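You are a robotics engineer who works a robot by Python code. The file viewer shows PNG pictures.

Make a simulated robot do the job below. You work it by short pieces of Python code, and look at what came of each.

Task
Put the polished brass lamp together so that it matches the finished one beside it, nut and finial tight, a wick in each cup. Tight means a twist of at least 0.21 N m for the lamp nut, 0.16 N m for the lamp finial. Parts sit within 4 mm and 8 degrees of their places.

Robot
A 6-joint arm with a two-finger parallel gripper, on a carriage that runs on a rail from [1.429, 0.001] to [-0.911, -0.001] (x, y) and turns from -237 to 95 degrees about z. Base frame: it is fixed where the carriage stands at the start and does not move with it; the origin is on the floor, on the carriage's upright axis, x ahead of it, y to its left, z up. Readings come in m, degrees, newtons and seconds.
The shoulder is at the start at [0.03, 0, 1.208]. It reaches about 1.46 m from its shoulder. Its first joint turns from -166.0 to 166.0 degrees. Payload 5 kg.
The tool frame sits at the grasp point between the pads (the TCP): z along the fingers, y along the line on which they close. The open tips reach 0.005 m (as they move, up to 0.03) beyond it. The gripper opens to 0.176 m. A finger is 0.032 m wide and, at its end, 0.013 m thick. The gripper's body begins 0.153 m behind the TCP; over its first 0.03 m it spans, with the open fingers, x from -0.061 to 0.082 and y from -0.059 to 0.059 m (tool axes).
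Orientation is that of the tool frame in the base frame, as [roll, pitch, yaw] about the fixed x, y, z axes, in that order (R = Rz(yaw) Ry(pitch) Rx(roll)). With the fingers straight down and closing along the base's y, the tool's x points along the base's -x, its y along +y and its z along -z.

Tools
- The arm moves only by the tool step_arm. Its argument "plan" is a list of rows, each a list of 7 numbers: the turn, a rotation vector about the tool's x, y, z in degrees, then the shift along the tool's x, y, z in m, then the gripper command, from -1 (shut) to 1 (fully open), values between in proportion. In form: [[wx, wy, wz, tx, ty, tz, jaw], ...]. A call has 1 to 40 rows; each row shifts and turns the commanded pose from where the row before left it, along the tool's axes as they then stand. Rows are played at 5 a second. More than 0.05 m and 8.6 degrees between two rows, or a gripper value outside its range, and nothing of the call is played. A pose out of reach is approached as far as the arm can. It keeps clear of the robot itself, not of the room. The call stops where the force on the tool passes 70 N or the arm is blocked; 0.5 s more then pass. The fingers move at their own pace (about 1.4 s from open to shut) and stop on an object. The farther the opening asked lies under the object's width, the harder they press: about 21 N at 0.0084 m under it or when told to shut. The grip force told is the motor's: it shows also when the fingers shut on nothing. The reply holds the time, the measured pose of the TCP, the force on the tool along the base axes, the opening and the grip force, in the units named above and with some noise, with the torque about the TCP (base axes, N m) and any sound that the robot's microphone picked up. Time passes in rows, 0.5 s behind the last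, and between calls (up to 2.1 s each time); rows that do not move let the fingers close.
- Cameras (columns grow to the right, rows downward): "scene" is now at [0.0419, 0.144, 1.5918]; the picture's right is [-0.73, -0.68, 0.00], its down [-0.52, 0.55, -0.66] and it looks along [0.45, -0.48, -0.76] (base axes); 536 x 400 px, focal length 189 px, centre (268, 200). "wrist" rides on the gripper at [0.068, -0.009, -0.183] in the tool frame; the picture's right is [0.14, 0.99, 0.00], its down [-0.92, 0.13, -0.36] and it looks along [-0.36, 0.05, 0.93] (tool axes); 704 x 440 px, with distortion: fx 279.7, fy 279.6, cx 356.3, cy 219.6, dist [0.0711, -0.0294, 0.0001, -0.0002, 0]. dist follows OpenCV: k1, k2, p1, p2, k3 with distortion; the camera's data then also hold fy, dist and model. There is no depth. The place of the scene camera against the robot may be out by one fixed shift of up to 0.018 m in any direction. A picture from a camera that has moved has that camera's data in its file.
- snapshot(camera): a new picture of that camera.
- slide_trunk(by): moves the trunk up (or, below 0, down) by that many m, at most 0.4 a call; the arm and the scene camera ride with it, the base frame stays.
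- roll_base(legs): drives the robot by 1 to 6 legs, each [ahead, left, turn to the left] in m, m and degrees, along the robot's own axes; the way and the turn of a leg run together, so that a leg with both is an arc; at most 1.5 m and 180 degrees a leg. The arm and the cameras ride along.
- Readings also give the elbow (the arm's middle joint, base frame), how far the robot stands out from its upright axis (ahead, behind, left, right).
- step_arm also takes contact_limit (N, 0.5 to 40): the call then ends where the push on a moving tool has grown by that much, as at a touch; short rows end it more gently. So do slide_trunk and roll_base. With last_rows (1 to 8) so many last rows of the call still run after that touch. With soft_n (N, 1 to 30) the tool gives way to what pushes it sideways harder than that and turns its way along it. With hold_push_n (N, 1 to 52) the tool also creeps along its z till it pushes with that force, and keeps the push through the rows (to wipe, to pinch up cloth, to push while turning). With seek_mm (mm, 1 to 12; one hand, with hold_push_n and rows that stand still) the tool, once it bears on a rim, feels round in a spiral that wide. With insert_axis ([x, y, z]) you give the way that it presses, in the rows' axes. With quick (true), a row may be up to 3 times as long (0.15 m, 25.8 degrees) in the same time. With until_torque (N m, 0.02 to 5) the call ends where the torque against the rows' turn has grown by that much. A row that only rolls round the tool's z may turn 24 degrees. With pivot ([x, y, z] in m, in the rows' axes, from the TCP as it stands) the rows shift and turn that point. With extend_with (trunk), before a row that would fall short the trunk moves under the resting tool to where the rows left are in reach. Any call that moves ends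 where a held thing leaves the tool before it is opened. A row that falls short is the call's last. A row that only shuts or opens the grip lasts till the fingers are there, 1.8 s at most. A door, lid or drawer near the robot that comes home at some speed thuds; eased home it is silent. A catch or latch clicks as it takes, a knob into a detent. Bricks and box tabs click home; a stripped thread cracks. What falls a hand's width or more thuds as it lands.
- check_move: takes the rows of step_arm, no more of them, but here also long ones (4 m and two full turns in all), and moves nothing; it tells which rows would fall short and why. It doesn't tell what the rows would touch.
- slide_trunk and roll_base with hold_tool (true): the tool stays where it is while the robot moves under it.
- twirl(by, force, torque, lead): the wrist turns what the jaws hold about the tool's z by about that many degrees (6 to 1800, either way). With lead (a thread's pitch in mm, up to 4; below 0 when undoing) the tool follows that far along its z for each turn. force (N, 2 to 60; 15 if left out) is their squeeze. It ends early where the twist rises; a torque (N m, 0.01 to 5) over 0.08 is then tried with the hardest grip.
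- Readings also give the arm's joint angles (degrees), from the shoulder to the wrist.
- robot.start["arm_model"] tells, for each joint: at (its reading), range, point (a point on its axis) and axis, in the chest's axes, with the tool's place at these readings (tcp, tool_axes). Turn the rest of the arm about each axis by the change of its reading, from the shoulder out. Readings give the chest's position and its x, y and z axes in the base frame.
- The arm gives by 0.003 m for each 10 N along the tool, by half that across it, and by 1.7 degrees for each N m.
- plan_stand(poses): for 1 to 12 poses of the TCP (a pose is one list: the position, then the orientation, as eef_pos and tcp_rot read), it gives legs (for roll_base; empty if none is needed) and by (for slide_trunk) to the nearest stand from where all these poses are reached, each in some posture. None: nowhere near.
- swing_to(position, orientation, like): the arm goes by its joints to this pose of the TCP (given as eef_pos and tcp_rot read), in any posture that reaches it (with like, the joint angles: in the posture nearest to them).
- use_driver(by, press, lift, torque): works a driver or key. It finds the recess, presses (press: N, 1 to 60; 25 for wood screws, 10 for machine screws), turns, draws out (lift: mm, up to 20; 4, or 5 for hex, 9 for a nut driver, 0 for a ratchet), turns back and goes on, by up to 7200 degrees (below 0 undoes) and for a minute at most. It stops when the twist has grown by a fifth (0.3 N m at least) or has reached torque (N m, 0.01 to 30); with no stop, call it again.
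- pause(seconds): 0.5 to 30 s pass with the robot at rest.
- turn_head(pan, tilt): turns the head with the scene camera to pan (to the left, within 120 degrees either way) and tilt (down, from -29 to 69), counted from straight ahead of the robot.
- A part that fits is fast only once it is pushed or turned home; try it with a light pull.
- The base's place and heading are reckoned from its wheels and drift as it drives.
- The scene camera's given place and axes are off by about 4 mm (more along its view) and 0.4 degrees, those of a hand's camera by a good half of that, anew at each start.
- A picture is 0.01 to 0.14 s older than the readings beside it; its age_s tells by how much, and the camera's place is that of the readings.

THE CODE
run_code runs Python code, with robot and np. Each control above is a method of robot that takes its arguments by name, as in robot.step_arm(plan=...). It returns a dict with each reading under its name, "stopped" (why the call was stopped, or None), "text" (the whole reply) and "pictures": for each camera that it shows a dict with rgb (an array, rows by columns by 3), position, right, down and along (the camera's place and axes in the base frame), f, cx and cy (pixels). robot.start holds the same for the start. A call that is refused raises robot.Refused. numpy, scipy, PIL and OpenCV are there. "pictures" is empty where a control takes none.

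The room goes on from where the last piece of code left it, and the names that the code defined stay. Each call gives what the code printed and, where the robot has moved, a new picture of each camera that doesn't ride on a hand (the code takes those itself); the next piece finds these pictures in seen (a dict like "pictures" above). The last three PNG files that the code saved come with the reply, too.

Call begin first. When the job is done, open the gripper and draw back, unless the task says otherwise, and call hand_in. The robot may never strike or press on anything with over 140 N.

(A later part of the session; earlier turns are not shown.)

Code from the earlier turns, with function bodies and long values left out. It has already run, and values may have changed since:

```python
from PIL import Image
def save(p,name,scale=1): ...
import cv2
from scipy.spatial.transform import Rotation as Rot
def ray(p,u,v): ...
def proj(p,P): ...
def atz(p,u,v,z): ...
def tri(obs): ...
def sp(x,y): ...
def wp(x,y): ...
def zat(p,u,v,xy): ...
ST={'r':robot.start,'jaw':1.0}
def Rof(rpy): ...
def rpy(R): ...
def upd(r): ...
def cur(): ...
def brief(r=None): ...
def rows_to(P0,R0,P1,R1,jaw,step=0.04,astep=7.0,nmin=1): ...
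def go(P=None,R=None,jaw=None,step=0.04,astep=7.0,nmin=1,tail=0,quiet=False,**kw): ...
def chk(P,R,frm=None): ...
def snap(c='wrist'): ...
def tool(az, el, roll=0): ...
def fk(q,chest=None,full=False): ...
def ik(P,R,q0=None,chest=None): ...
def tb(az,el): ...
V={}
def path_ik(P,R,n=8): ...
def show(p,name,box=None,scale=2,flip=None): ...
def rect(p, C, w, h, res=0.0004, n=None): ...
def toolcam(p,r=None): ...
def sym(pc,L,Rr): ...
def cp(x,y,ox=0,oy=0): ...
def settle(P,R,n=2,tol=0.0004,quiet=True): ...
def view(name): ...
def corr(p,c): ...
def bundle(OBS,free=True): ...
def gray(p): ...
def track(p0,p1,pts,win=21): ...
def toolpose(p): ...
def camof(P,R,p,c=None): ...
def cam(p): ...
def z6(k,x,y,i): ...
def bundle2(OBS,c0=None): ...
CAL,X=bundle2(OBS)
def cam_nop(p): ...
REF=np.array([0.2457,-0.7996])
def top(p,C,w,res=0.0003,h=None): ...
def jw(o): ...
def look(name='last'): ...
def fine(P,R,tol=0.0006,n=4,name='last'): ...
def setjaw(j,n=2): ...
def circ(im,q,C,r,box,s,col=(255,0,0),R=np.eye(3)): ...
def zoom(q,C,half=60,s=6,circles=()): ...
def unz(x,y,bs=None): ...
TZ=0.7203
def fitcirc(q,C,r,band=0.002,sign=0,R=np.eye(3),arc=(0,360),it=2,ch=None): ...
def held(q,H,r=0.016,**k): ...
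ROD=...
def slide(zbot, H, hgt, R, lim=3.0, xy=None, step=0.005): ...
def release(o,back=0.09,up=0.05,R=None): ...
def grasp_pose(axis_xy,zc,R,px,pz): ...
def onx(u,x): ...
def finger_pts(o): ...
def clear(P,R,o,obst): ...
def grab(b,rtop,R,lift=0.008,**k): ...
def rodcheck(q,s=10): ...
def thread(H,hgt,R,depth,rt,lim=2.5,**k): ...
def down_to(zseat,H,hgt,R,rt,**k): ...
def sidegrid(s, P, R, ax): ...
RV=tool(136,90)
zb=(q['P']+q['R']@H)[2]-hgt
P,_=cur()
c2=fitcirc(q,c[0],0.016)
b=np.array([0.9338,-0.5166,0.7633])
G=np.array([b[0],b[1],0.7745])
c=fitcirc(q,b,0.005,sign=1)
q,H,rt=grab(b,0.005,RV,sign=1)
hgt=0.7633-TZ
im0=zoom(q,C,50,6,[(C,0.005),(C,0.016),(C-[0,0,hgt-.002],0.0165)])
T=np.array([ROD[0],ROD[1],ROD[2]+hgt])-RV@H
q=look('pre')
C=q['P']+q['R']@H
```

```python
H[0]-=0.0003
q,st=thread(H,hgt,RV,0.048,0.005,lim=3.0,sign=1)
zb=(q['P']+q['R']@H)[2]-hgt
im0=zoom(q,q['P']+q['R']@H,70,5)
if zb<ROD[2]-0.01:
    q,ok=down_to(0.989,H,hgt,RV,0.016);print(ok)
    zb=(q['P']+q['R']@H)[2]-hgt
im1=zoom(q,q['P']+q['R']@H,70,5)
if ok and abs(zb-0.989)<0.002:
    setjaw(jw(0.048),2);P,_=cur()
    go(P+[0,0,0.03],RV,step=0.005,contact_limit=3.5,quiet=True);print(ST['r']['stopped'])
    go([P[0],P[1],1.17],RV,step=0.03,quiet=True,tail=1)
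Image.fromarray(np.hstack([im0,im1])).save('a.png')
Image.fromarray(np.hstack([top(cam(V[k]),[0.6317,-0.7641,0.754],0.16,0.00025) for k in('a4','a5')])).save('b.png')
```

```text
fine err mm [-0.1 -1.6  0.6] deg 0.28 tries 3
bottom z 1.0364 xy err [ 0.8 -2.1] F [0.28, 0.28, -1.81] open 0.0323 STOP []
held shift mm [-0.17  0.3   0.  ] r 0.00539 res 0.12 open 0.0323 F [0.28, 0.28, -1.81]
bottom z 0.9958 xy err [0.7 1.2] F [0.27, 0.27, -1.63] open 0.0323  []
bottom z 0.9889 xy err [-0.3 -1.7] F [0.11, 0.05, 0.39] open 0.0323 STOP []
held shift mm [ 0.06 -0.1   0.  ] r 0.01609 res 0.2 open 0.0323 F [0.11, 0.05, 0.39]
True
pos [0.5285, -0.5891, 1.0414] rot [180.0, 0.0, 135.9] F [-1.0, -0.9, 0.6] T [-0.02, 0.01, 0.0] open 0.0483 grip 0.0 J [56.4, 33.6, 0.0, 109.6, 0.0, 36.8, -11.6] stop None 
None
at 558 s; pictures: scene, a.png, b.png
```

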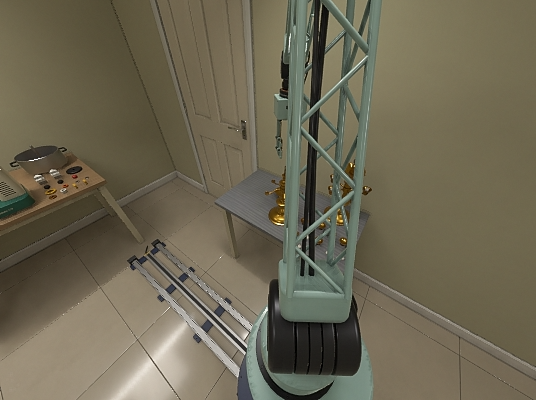

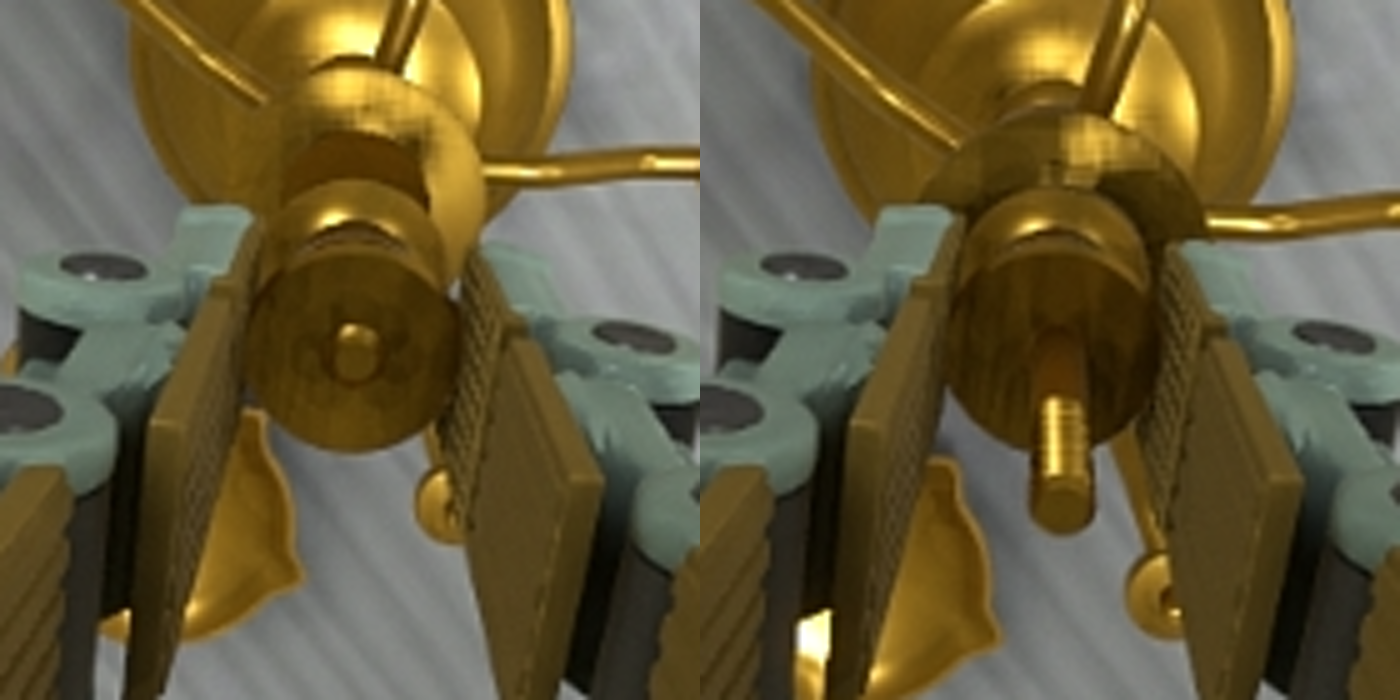

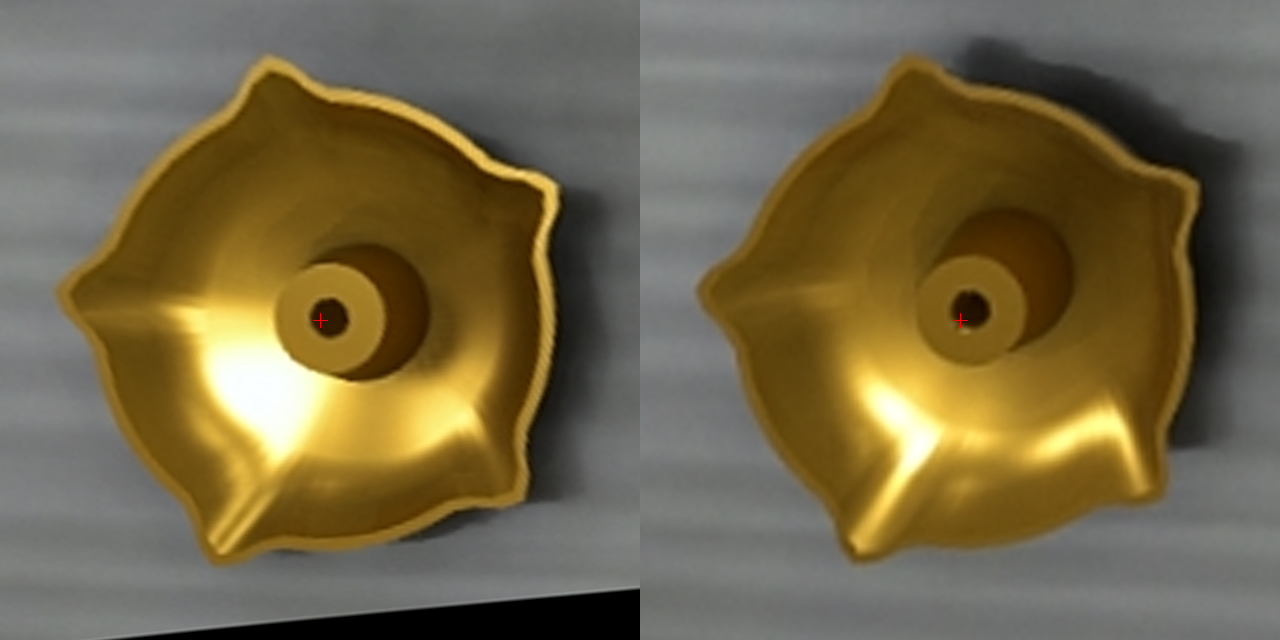

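```python
d0=V['d0c']
for zc in(0.966,0.970):
  cs=[]
  for a in(52.7,340.7):
    C=np.array([REF[0]+0.096*np.cos(np.radians(a)),REF[1]+0.096*np.sin(np.radians(a)),zc]);c=fitcirc(d0,C,0.0235,band=0.003,ch=[-1,0,1]);cs.append(c[0]);print(zc,c,np.degrees(np.arctan2(*(c[0][:2]-REF)[::-1])))
  print('chord',np.degrees(np.arctan2(*(cs[0]-cs[1])[1::-1]))-90+36,np.linalg.norm(cs[0]-cs[1])/2/np.sin(np.radians(36)))
sp_=[atz(d0,x/2-.25,y/2-.25,1.066) for x,y in((301,37),(423,177),(548,135))]
for s_ in sp_: print(s_,np.degrees(np.arctan2(*(s_[:2]-REF)[::-1]))%72,np.linalg.norm(s_[:2]-REF))
b=X['dish'].copy();RD=tool(149.4,90)
go([b[0],b[1],1.15],RD,jaw=jw(0.042),quiet=True,tail=2)
go([b[0],b[1],1.0],RD,step=0.02,quiet=True,tail=2)
r=go([b[0],b[1],0.80],RD,step=0.005,contact_limit=4);q=look('dish1')
c=fitcirc(q,b,0.005,sign=1);c2=fitcirc(q,c[0],0.0135);print(c,c2)
Image.fromarray(zoom(q,b,100,5,[(c[0],0.005),(c2[0],c2[1])])).save('a.png')
```

```text
0.966 (array([ 0.3061, -0.7213,  0.966 ]), 0.02374, 0.15) 52.33654123495452
0.966 (array([ 0.339 , -0.8308,  0.966 ]), 0.02412, 0.11) -18.516285538041284
chord 52.699329715867506 0.09726349371882868
0.97 (array([ 0.3069, -0.7202,  0.97  ]), 0.02253, 0.33) 52.38875553446428
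0.97 (array([ 0.3395, -0.83  ,  0.97  ]), 0.02387, 0.1) -17.947736939528443
chord 52.56969849855754 0.0974374689996772
[ 0.2065 -0.8519  1.066 ] 17.19444275033983 0.06536057495085727
[ 0.2867 -0.8502  1.066 ] 21.03526965188508 0.06516456189430803
[ 0.3121 -0.7795  1.066 ] 16.82218502106896 0.06932958232842608
pos [0.6308, -0.765, 0.8005] rot [-179.8, -0.1, 149.2] F [-0.1, -0.1, -0.3] T [0.04, -0.01, 0.0] open 0.0424 grip 0.1 J [57.2, 61.6, 0.0, 80.6, -0.5, 37.8, -25.4] stop None 
(array([ 0.6313, -0.7637,  0.7494]), 0.00489, 0.08) (array([ 0.6314, -0.764 ,  0.7494]), 0.01399, 0.09)
at 572 s; pictures: scene, a.png
```

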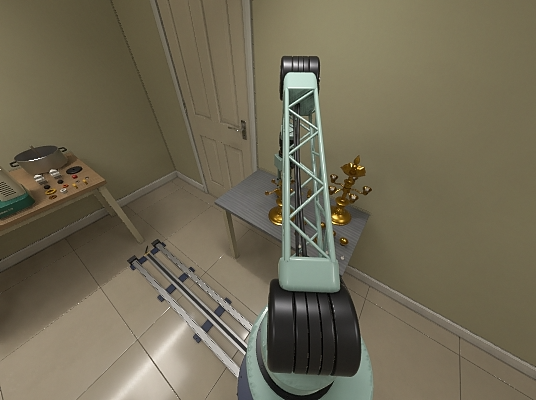

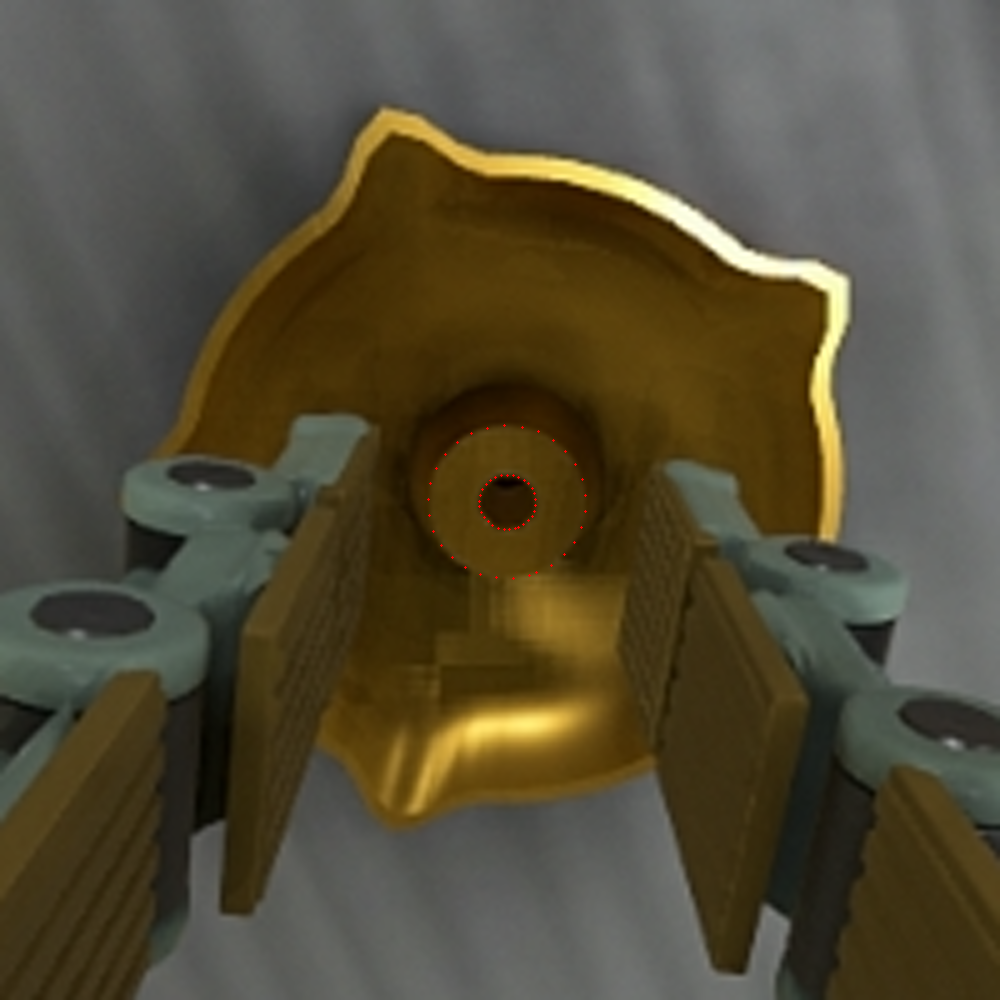

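```python
b=np.array([0.6315,-0.7639,0.7494]);G=np.array([b[0],b[1],0.7682])
go(G+[0,0,0.014],RD,step=0.005,quiet=True,contact_limit=3);q=fine(G+[0,0,0.012],RD,tol=0.0008,n=3)
r=go(G,RD,step=0.001,contact_limit=2.2)
q=look();c=fitcirc(q,b,0.005,sign=1);print(c,q['R'].T@(c[0]-q['P'])*1e3)
assert np.linalg.norm((c[0]-q['P'])[:2])<0.003
q,H,rt=grab(b,0.005,RD,sign=1);hgt=0.7494-TZ
upd(robot.pause(seconds=2));q=look();held(q,H,rt,sign=1)
C=q['P']+q['R']@H;g0=V['g0c'];C0=g0['P']+g0['R']@H
Image.fromarray(np.hstack([top(g0,C0+[0,0,0.004],0.16,0.00025),top(q,C+[0,0,0.004],0.16,0.00025)])).save('a.png')
```

```text
fine err mm [0.5 0.5 0.9] deg 0.23 tries 2
pos [0.6306, -0.7657, 0.766] rot [179.9, -0.3, 149.8] F [-0.1, -0.3, -0.2] T [0.04, -0.02, 0.04] open 0.0424 grip 0.0 J [57.3, 64.0, 0.0, 79.7, -0.1, 36.5, -26.1] stop None 
(array([ 0.6308, -0.7642,  0.7494]), 0.00501, 0.07) [ 0.296   1.079  17.0922]
pos [0.6307, -0.7654, 0.7663] rot [179.9, -0.3, 149.8] F [0.6, 0.1, -0.4] T [0.03, 0.02, 0.02] open 0.033 grip 20.4 J [57.3, 64.0, 0.0, 79.7, 0.0, 36.5, -26.1] stop None 
(array([ 0.6306, -0.7646,  0.7494]), 0.0049, 0.11) H [0.0002 0.0003 0.0172]
held shift mm [-2.02  0.93  0.  ] r 0.00479 res 0.21 open 0.0286 F [-0.31, -0.13, -0.52]
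held shift mm [-2.03  0.93  0.  ] r 0.0048 res 0.19 open 0.0286 F [-0.37, -0.18, -0.93]
at 584 s; pictures: scene, a.png
```

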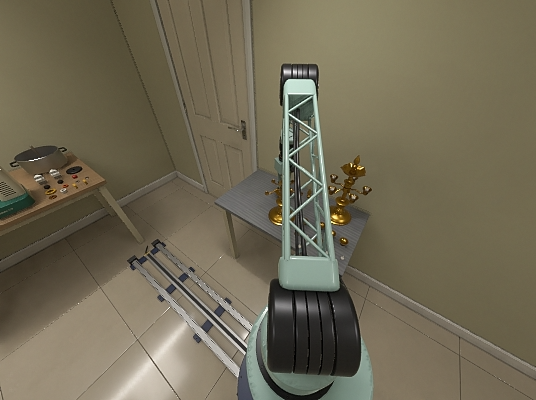

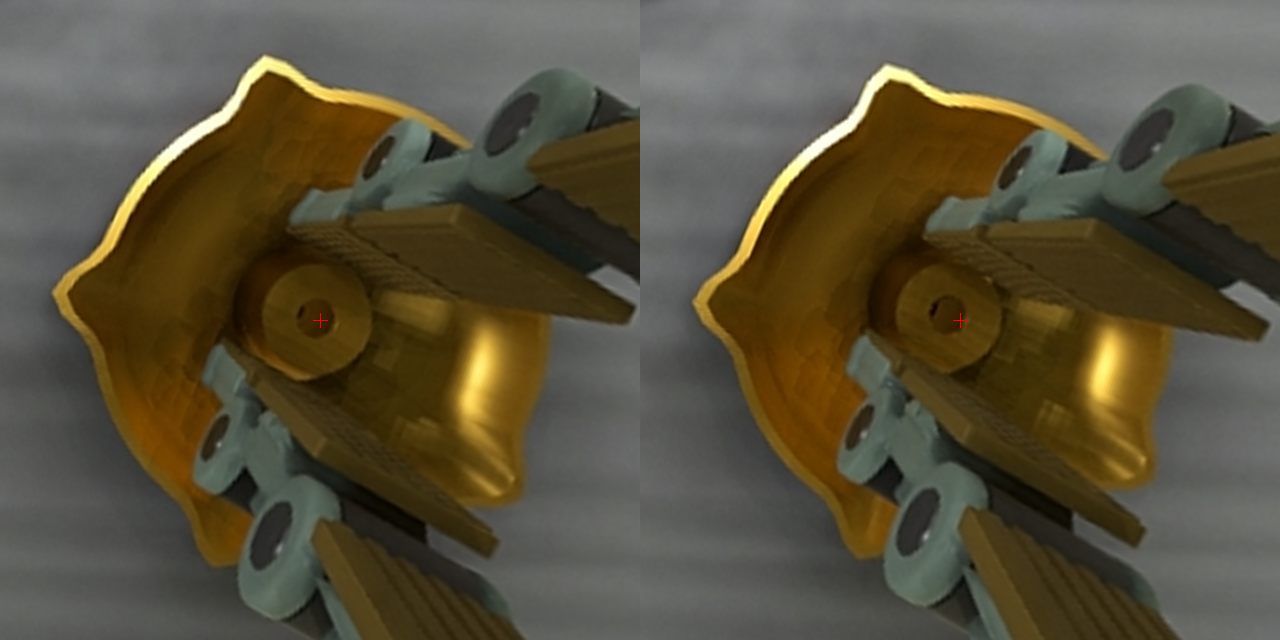

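```python
setjaw(jw(0.042),2);P,_=cur()
go(P+[0,0,0.045],RD,step=0.005,contact_limit=3.5,quiet=True);print(ST['r']['stopped'])
RD=tool(138.1,90)
go([b[0],b[1],0.82],RD,jaw=jw(0.134),tail=3,quiet=True);q=look('dish2');brief()
c=fitcirc(q,b,0.005,sign=1);c2=fitcirc(q,c[0],0.014);print(c,c2)
im=top(q,[*c2[0][:2],0.7535],0.2,0.00025)
for a in np.radians(30.1+72*np.arange(5)): cv2.circle(im,(int(400+268*np.cos(a)),int(400-268*np.sin(a))),3,(255,0,0),-1)
cv2.circle(im,(400,400),232,(0,255,0),1)
Image.fromarray(np.hstack([im,zoom(q,b,100,4)])).save('a.png')
pc=camof(np.zeros(3),np.eye(3),q);show(q,'b.png')
```

```text
pos [0.6303, -0.7646, 0.7743] rot [-180.0, -0.1, 149.2] F [-0.2, -0.7, 0.0] T [-0.02, 0.02, 0.0] open 0.0416 grip 0.0 J [57.3, 63.4, 0.0, 80.0, -0.1, 36.7, -25.6] stop None 
None
pos [0.63157, -0.7635, 0.81883] rot [-179.866, -0.018, 137.853] F [0.2, 0.1, 0.0] T [-0.02, 0.02, -0.01] open 0.1344 grip 0.1 J [57.1, 60.3, 0.0, 80.8, -0.1, 38.9, -14.2] stop None 
(array([ 0.6298, -0.7644,  0.7494]), 0.0048, 0.08) (array([ 0.6299, -0.7646,  0.7494]), 0.01401, 0.08)
at 589 s; pictures: scene, a.png, b.png
```

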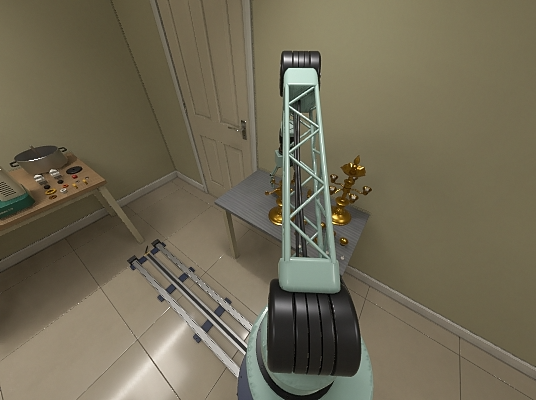

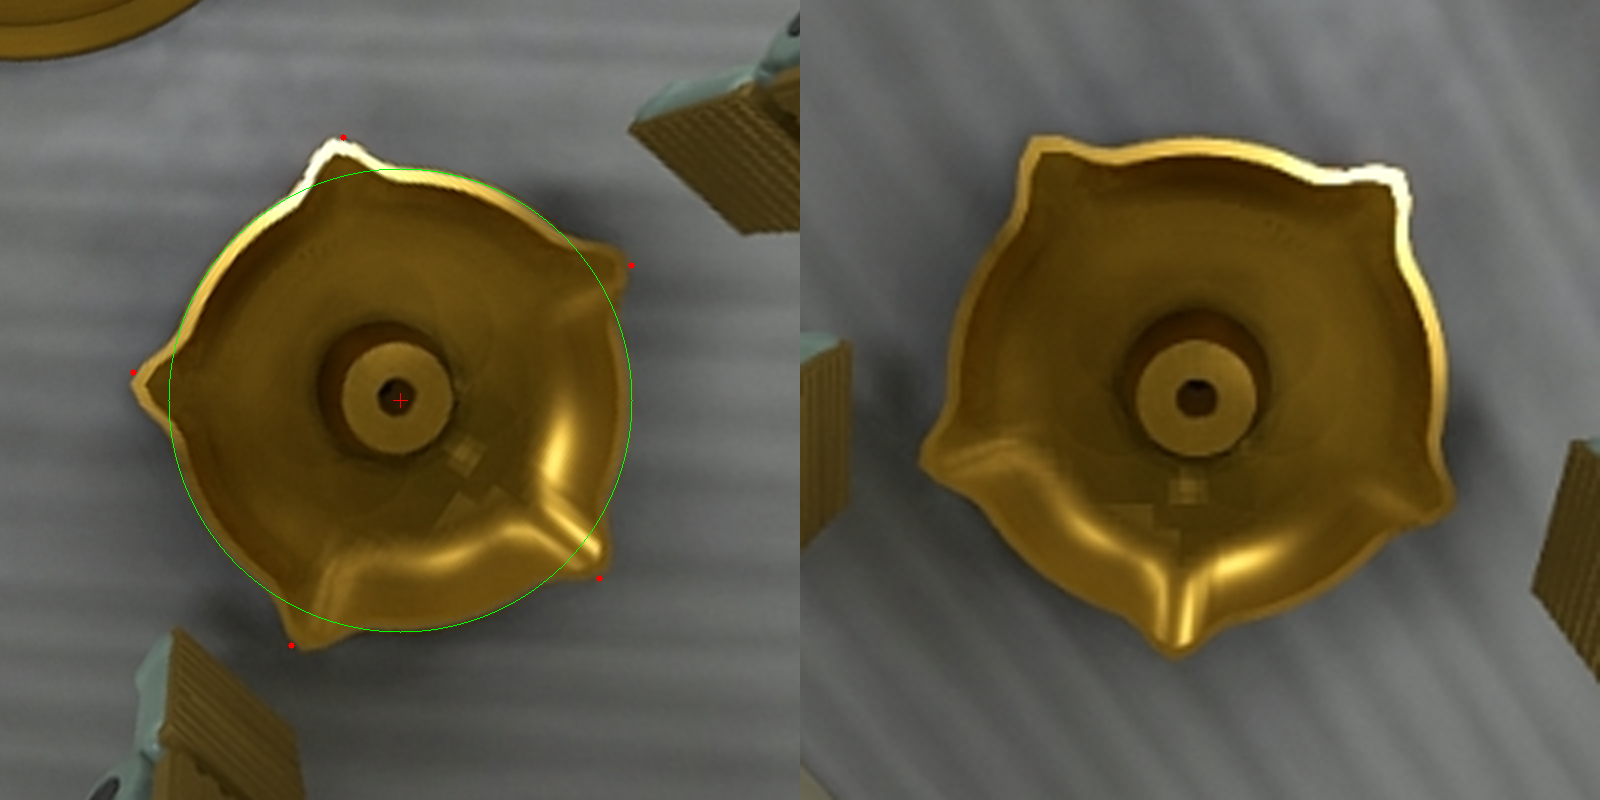

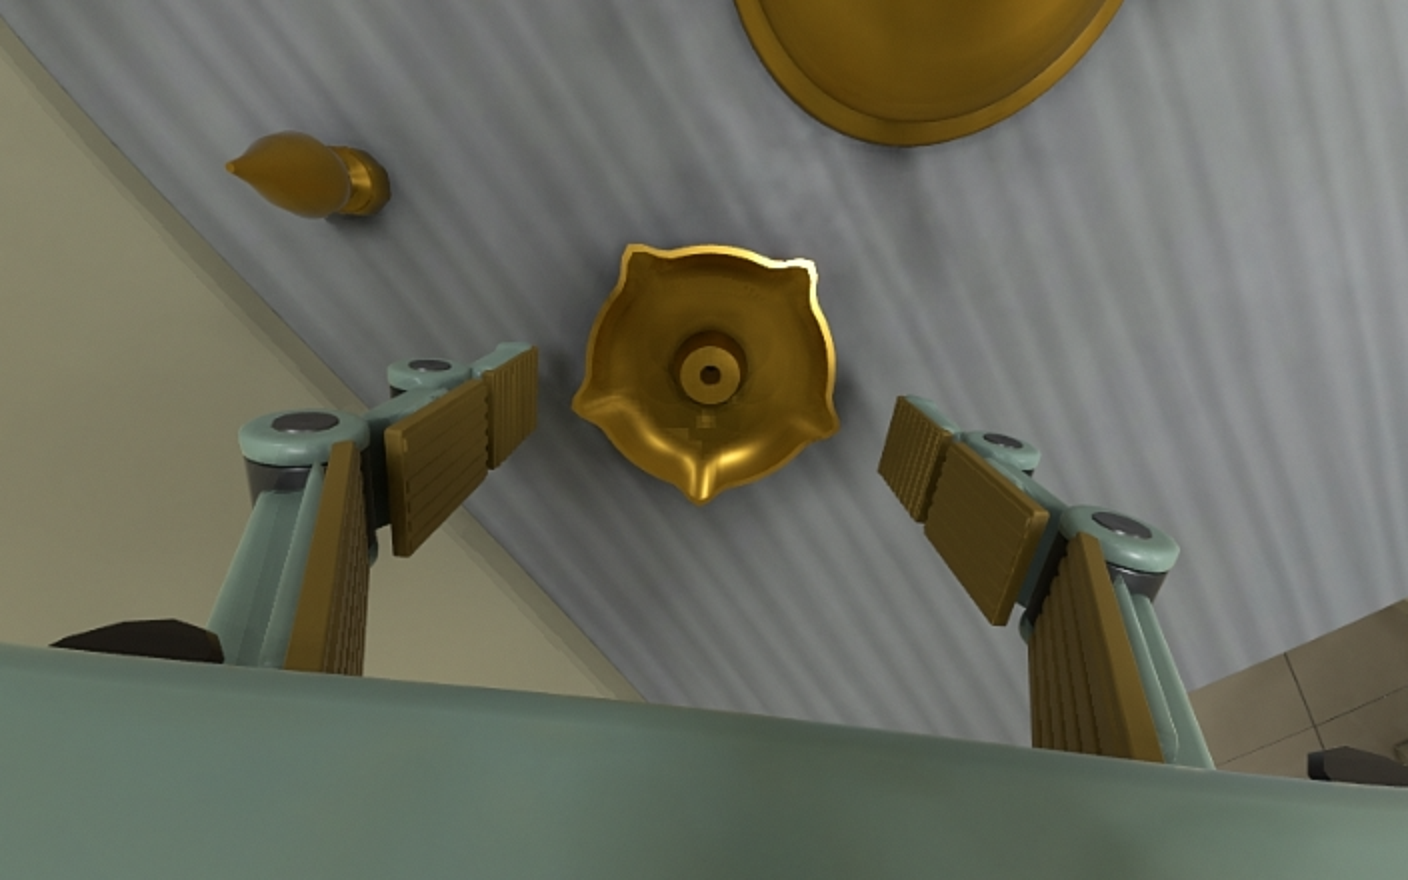

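```python
RD=tool(140.7,90);b=np.array([0.6301,-0.7646,0.7494])
G=np.array([b[0],b[1],0.757])+RD[:,0]*0.007
go(G+[0,0,0.035],RD,step=0.01,quiet=True);q=fine(G+[0,0,0.03],RD,tol=0.001,n=2)
r=go(G,RD,step=0.003,contact_limit=2.5)
q=fine(G,RD,tol=0.001,n=2);c=fitcirc(q,b,0.005,sign=1);print(c,q['R'].T@(c[0]-q['P'])*1e3)
setjaw(jw(0.122),2)
q,H,rt=grab(b,0.014,RD)
upd(robot.pause(seconds=2));q=look();held(q,H,rt)
C=q['P']+q['R']@H;g0=V['g0c'];C0=g0['P']+g0['R']@H
Image.fromarray(np.hstack([top(g0,C0+[0,0,0.003],0.18,0.00025),top(q,C+[0,0,0.003],0.18,0.00025)])).save('a.png')
```

```text
fine err mm [ 0.1 -0.  -0.5] deg 0.4 tries 2
pos [0.6261, -0.7585, 0.7569] rot [-180.0, -0.3, 140.6] F [-0.3, -0.3, -0.6] T [-0.01, 0.01, 0.03] open 0.1342 grip 0.0 J [57.4, 64.2, 0.0, 80.8, -0.1, 35.2, -17.1] stop None 
fine err mm [-0.5 -0.7  0.6] deg 0.27 tries 2
(array([ 0.6312, -0.7648,  0.7494]), 0.00491, 0.14) [-7.8973  1.4455  8.2553]
pos [0.6245, -0.7608, 0.7584] rot [179.9, 0.1, 140.9] F [0.0, 0.5, 0.6] T [-0.02, -0.02, 0.01] open 0.1244 grip 4.2 J [57.6, 64.1, 0.0, 81.1, 0.3, 34.7, -17.9] stop None 
pos [0.6245, -0.7608, 0.7586] rot [179.9, 0.1, 140.9] F [0.8, 0.6, 0.4] T [0.0, -0.03, 0.03] open 0.1244 grip 19.6 J [57.6, 64.1, 0.0, 81.1, 0.3, 34.7, -17.9] stop None 
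(array([ 0.6311, -0.7656,  0.7494]), 0.01406, 0.07) H [-0.0083  0.0004  0.0085]
held shift mm [0.03 0.01 0.  ] r 0.01407 res 0.07 open 0.1244 F [0.07, -0.31, -5.69]
held shift mm [0.02 0.01 0.  ] r 0.01406 res 0.08 open 0.1244 F [-0.15, -0.09, -5.49]
at 604 s; pictures: scene, a.png
```

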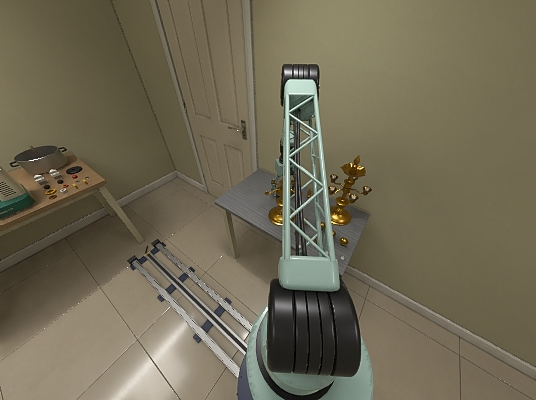

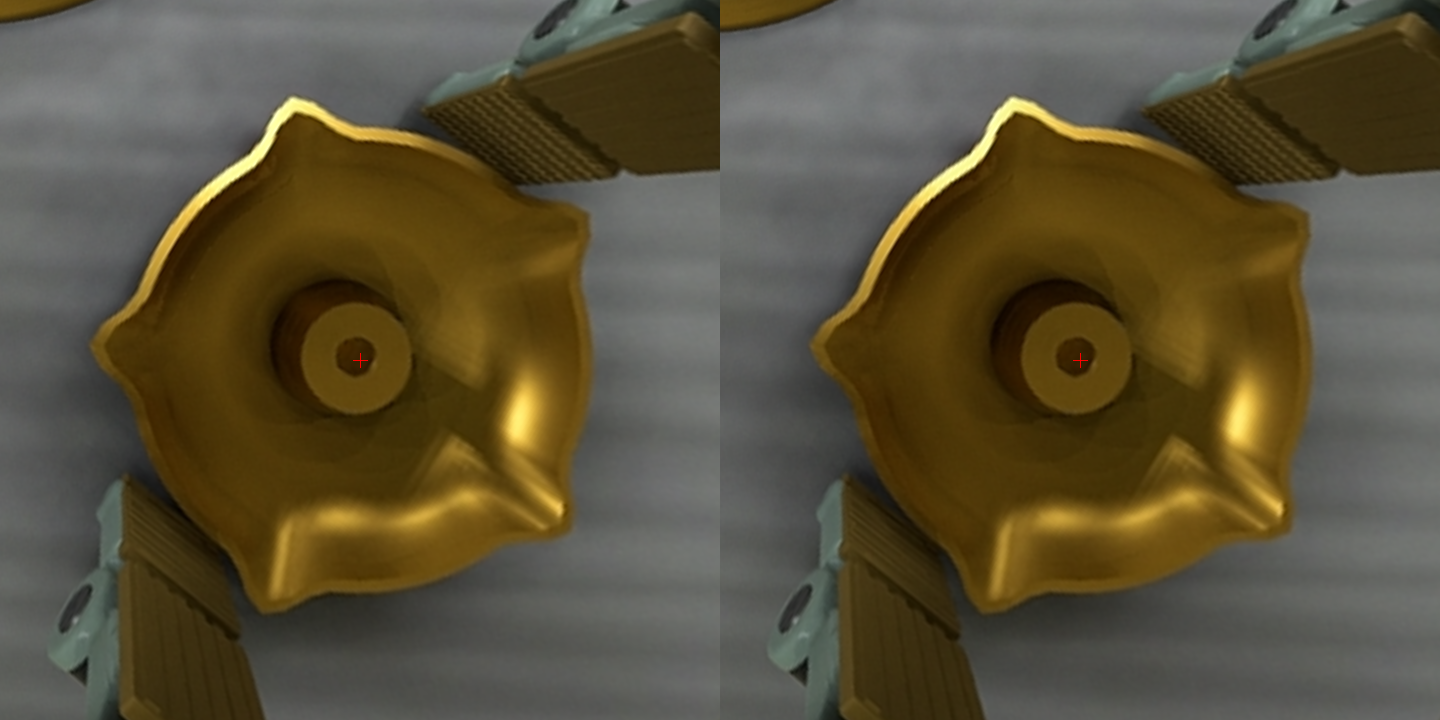

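```python
P,_=cur();RD2=tool(125.5,90)
go([P[0]+0.01,P[1]-0.01,0.86],RD,step=0.01,quiet=True,tail=1);q=look();held(q,H,rt)
go([P[0]+0.01,P[1]-0.01,1.15],RD,step=0.015,quiet=True,tail=2);q=look();held(q,H,rt)
T=np.array([ROD[0],ROD[1],ROD[2]+hgt])-RD2@H
go(T-RD2[:,0]*0.075-RD2[:,1]*0.015+[0,0,0.012],RD2,step=0.012,astep=2,tail=1)
q=look('pre');held(q,H,rt);C=q['P']+q['R']@H
Image.fromarray(np.hstack([rodcheck(q),top(q,C+[0,0,0.003],0.18,0.0003)])).save('a.png')
```

```text
held shift mm [0.01 0.01 0.  ] r 0.01404 res 0.08 open 0.1244 F [0.18, 0.49, -5.66]
held shift mm [ 0.07 -0.02  0.  ] r 0.01409 res 0.13 open 0.1244 F [0.0, 0.18, -5.71]
pos [0.5552, -0.6525, 1.1344] rot [179.9, -0.3, 125.3] F [-0.1, 0.1, -5.6] T [0.1, 0.03, 0.01] open 0.1244 grip 20.1 J [57.4, 32.9, 0.0, 96.3, 0.1, 51.1, -2.0] stop None 
held shift mm [-0.   -0.02  0.  ] r 0.01404 res 0.07 open 0.1244 F [0.22, 0.39, -6.03]
rod seen (array([ 0.5292, -0.5892,  1.0852]), 0.003, 0.06) [-0.7 -0.   0. ]
at 616 s; pictures: scene, a.png
```

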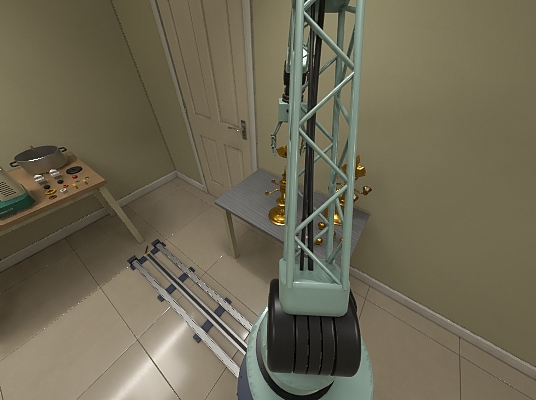

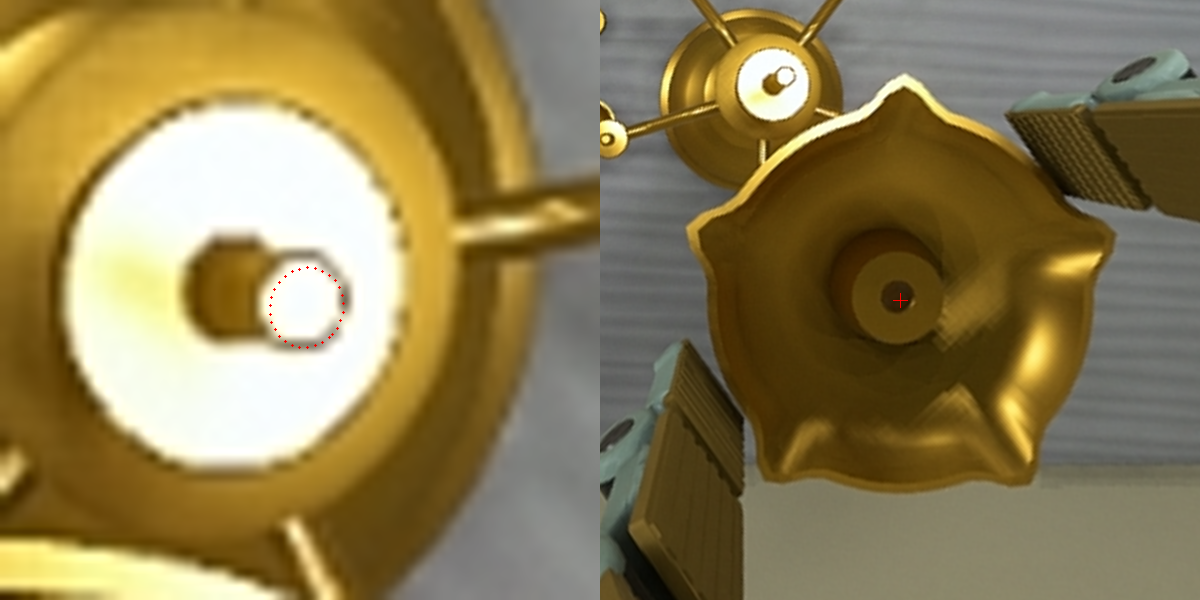

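```python
ROD[:2]=[0.5297,-0.5892]
q,st=thread(H,hgt,RD2,0.034,rt,lim=3.0)
zb=(q['P']+q['R']@H)[2]-hgt
im0=zoom(q,q['P']+q['R']@H,70,5);ok=False
if zb<ROD[2]-0.01:
    q,ok=down_to(1.032,H,hgt,RD2,rt);print(ok)
    zb=(q['P']+q['R']@H)[2]-hgt
im1=zoom(q,q['P']+q['R']@H,70,5)
Image.fromarray(np.hstack([im0,im1])).save('a.png')
```

```text
fine err mm [ 0.4  0.7 -1.1] deg 0.37 tries 2
bottom z 1.0513 xy err [-0.1  1. ] F [-0.06, 0.09, -5.61] open 0.1244  []
held shift mm [ 0.01 -0.01  0.  ] r 0.01405 res 0.07 open 0.1244 F [-0.06, 0.09, -5.61]
bottom z 1.0390 xy err [-0.2 -0. ] F [0.29, -0.27, -6.12] open 0.1244  []
bottom z 1.0304 xy err [ 0.6 -0.9] F [0.0, -0.03, -6.05] open 0.1244 STOP []
held shift mm [-0.01 -0.05  0.  ] r 0.01404 res 0.1 open 0.1244 F [0.0, -0.03, -6.05]
True
at 631 s; pictures: scene, a.png
```

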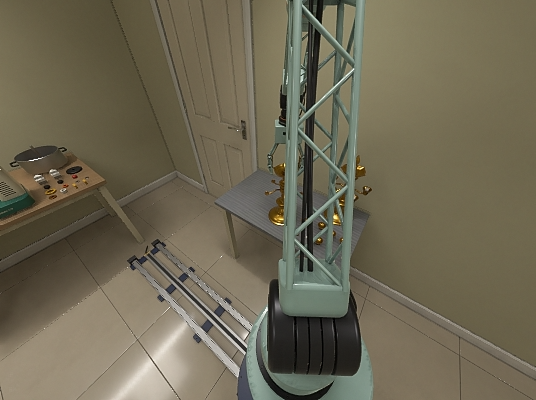

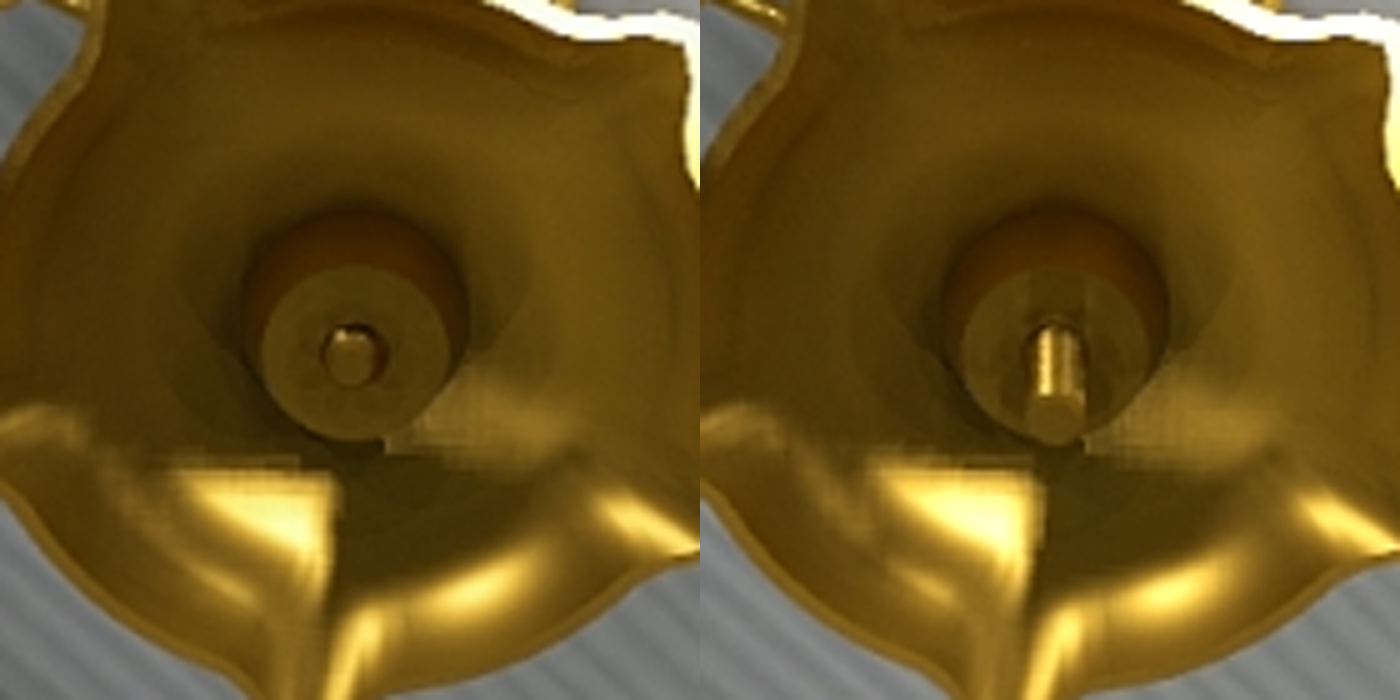

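```python
setjaw(jw(0.142),2);P,_=cur()
go(P+[0,0,0.04],RD2,step=0.005,contact_limit=3.5,quiet=True);print(ST['r']['stopped'])
go([P[0]+0.015,P[1]-0.02,1.16],RD2,step=0.02,quiet=True,tail=1);q=look('after_dish')
im0=top(q,[*ROD[:2],1.063],0.18,0.0003)
b=X['nut'].copy();RN=tool(94,90)
go([b[0]-0.005,b[1],1.15],RN,jaw=jw(0.042),quiet=True,tail=2);q=look('nut0');show(q,'b.png')
go([b[0]-0.002,b[1],1.0],RN,step=0.02,quiet=True,tail=2)
r=go([b[0],b[1],0.785],RN,step=0.005,contact_limit=4);q=look('nut1')
c=fitcirc(q,b,0.004,sign=1);c2=fitcirc(q,c[0],0.014,ch=[-1,0,1]);print(c,c2)
Image.fromarray(np.hstack([im0,zoom(q,b,30,10,[(c[0],c[1]),(c2[0],c2[1])])])).save('a.png')
```

```text
pos [0.5252, -0.5834, 1.0685] rot [179.9, 0.0, 125.4] F [-0.2, 0.4, -0.2] T [-0.02, 0.01, -0.03] open 0.1414 grip 0.1 J [56.4, 31.5, 0.0, 109.7, 0.2, 38.9, -1.2] stop None 
None
pos [0.3824, -0.5174, 0.7857] rot [-179.9, -0.1, 93.7] F [-0.5, -0.3, 0.1] T [0.01, 0.03, 0.02] open 0.0425 grip 0.0 J [64.4, 50.3, 0.0, 129.1, -2.1, 0.8, 24.8] stop None 
(array([ 0.3819, -0.5173,  0.7316]), 0.00435, 0.1) (array([ 0.3817, -0.5171,  0.7316]), 0.01384, 0.14)
at 650 s; pictures: scene, b.png, a.png
```

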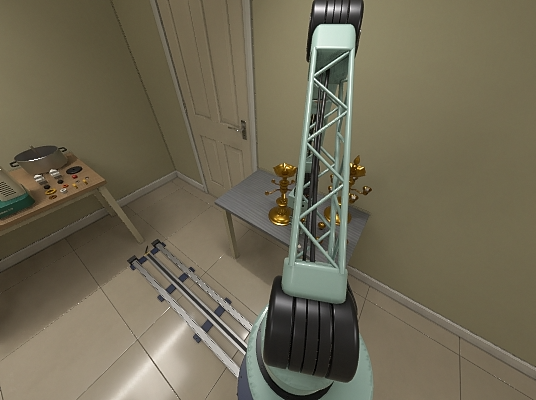

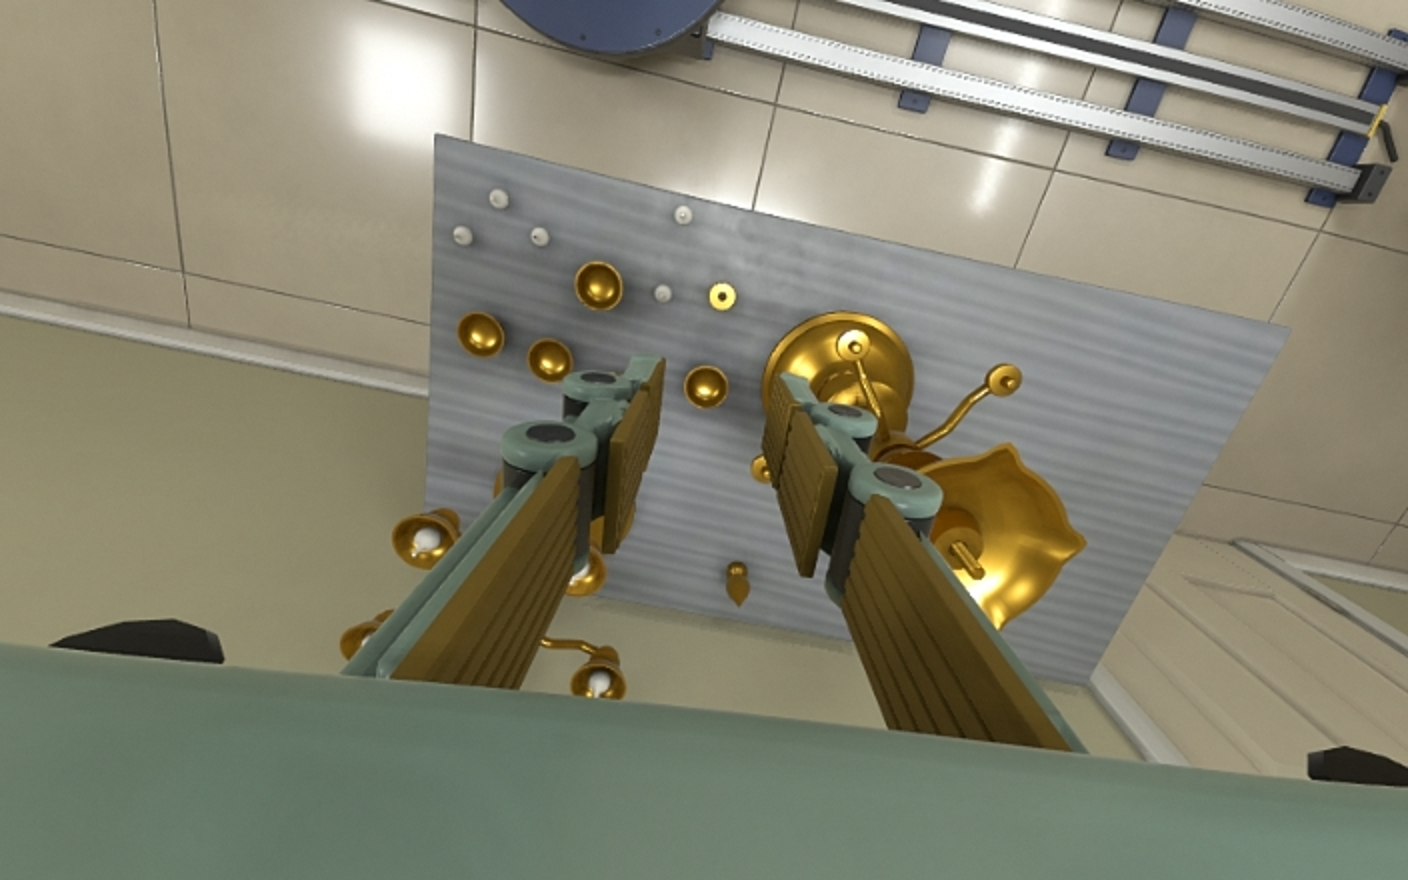

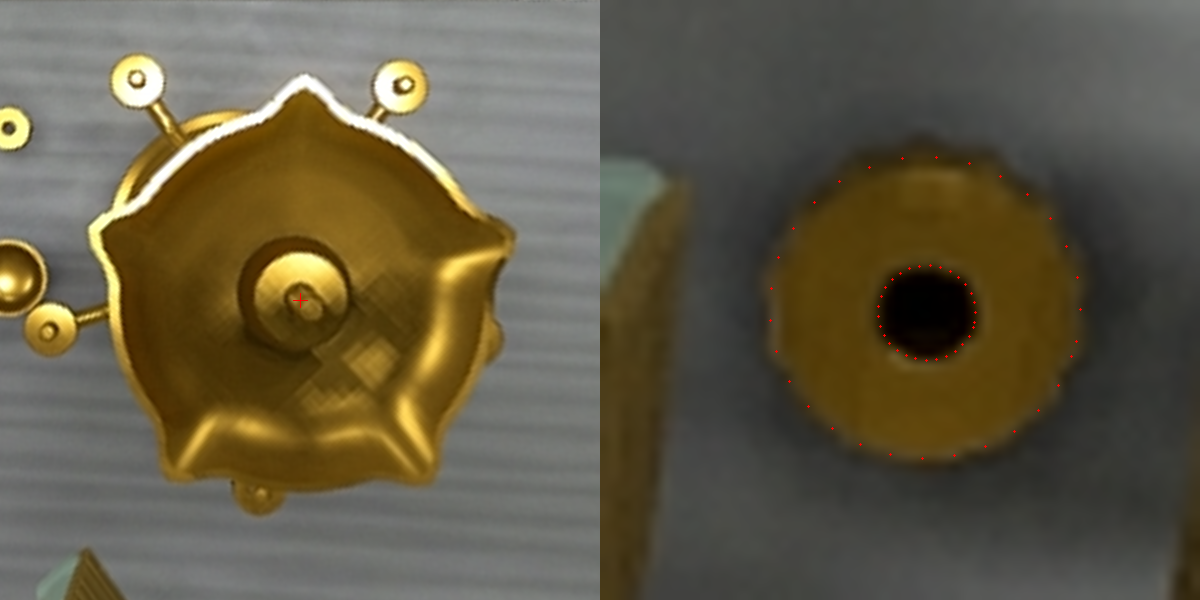

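```python
def servo(b,z,R,r=0.00435,want=(0.0,0.0005),tol=0.0005,n=6,**k):
    # put the circle at b on the tool's axis, TCP at height z
    for i in range(n+1):
        q=look();c=fitcirc(q,b,r,**k);h=q['R'].T@(c[0]-q['P']);e=h[:2]-want;dz=q['P'][2]-z
        a=np.degrees(Rot.from_matrix(q['R']@R.T).magnitude())
        print('servo',np.round(e*1e3,2),'dz',round(dz*1e3,1),'ang',round(a,2),c[1:],ST['r']['joint angles'][4:])
        if (np.linalg.norm(e)<tol and abs(dz)<0.0009 and a<0.6) or i==n: return q,c
        T=c[0]-R@np.array([want[0],want[1],0]);T[2]=z
        go(T,R,step=0.003,quiet=True,contact_limit=3)
b=np.array([0.3815,-0.5171,0.7316])
go([b[0],b[1],0.760],RN,step=0.004,contact_limit=3,jaw=jw(0.037),quiet=True)
q,c=servo(b,0.7523,RN,sign=1)
Image.fromarray(zoom(q,b,50,9,[(c[0],c[1])])).save('a.png')
```

```text
servo [ 0.32 -0.75] dz 8.6 ang 0.3 (0.00451, 0.08) [-0.5, -1.3, 23.1]
servo [-0.64  1.24] dz -1.0 ang 0.4 (0.00453, 0.1) [-0.4, -2.2, 22.4]
servo [-0.44 -0.13] dz 0.6 ang 0.27 (0.00445, 0.09) [-0.1, -2.0, 22.7]
at 655 s; pictures: scene, a.png
```

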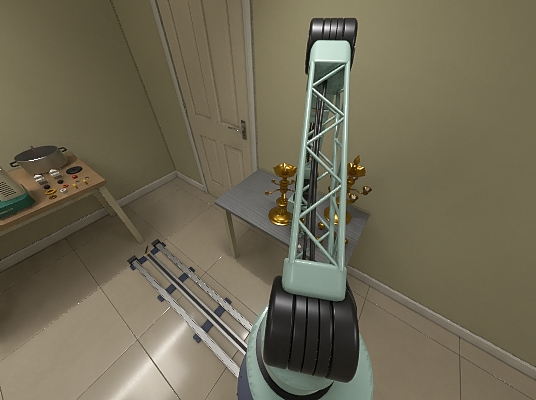

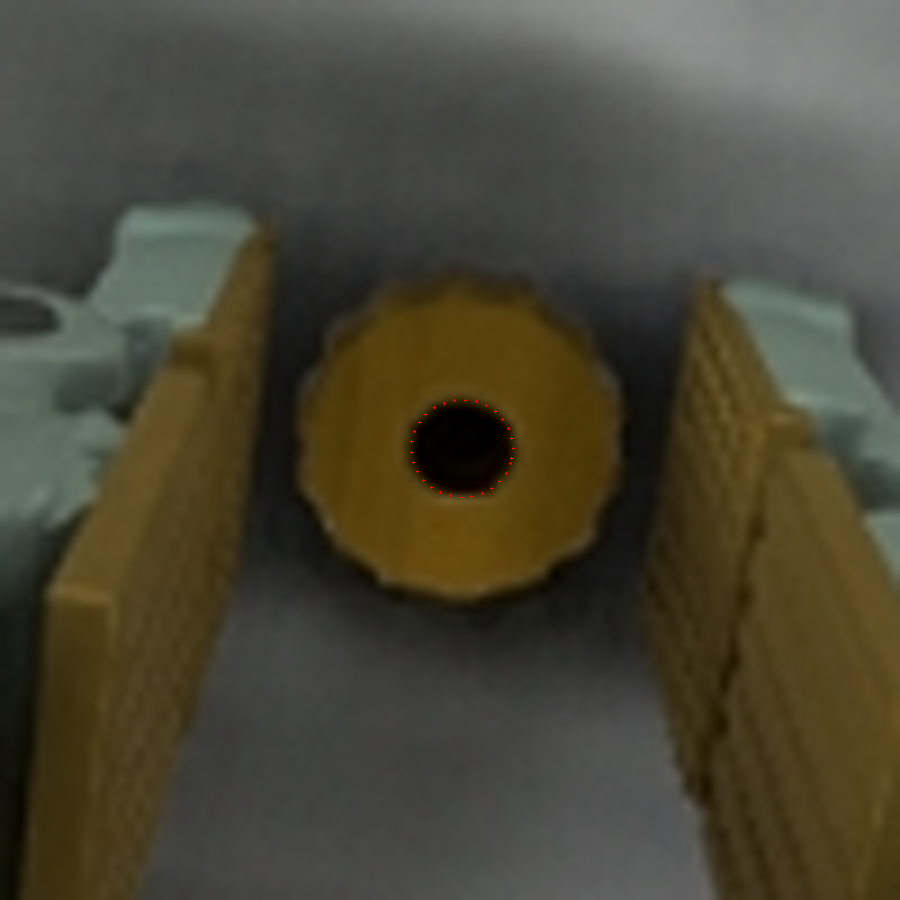

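```python
q,H,rt=grab(b,0.0045,RN,sign=1);hgt=0.7316-TZ
go([b[0]-0.004,b[1],0.90],RN,step=0.005,contact_limit=4,quiet=True);print(ST['r']['stopped'])
go([b[0]-0.008,b[1],1.14],RN,step=0.02,quiet=True,tail=2)
T=np.array([ROD[0],ROD[1],ROD[2]+hgt])-RV@H
go(T-RV[:,0]*0.03-RV[:,1]*0.012+[0,0,0.012],RV,step=0.02,tail=1)
q=look('pre');held(q,H,rt,sign=1);C=q['P']+q['R']@H
Image.fromarray(np.hstack([rodcheck(q),zoom(q,C,50,6,[(C,rt)])])).save('a.png')
ims=[rect(V[k],[*ROD[:2],1.068],0.02,0.045,0.00005) for k in('rod5c' if 'rod5c' in V else 'after_ballSc','after_spoolTc','after_spiderc')]+[rect(cam(V['rod5']),[*ROD[:2],1.068],0.02,0.045,0.00005)]
Image.fromarray(np.hstack(ims)).save('b.png')
```

```text
pos [0.3816, -0.5156, 0.7534] rot [-180.0, -0.1, 93.8] F [0.1, -0.9, 0.8] T [-0.02, -0.02, -0.01] open 0.0283 grip 20.7 J [64.4, 53.6, 0.0, 128.5, -0.1, -2.0, 22.7] stop None 
(array([ 0.3817, -0.5164,  0.7316]), 0.00444, 0.1) H [-0.0004  0.0005  0.0213]
held shift mm [-0.07 -0.21  0.  ] r 0.00451 res 0.18 open 0.0283 F [0.06, -0.22, -0.28]
None
pos [0.5439, -0.6152, 1.1295] rot [179.9, 0.0, 136.1] F [-1.0, 0.0, -0.9] T [-0.04, -0.05, 0.01] open 0.0283 grip 20.8 J [56.6, 30.3, 0.0, 102.1, 0.1, 47.7, -11.9] stop None 
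held shift mm [-0.39  0.36  0.  ] r 0.00489 res 0.19 open 0.0283 F [0.29, 0.1, -0.27]
rod seen (array([ 0.5302, -0.59  ,  1.0852]), 0.00301, 0.05) [ 0.5 -0.8  0. ]
at 670 s; pictures: scene, a.png, b.png
```

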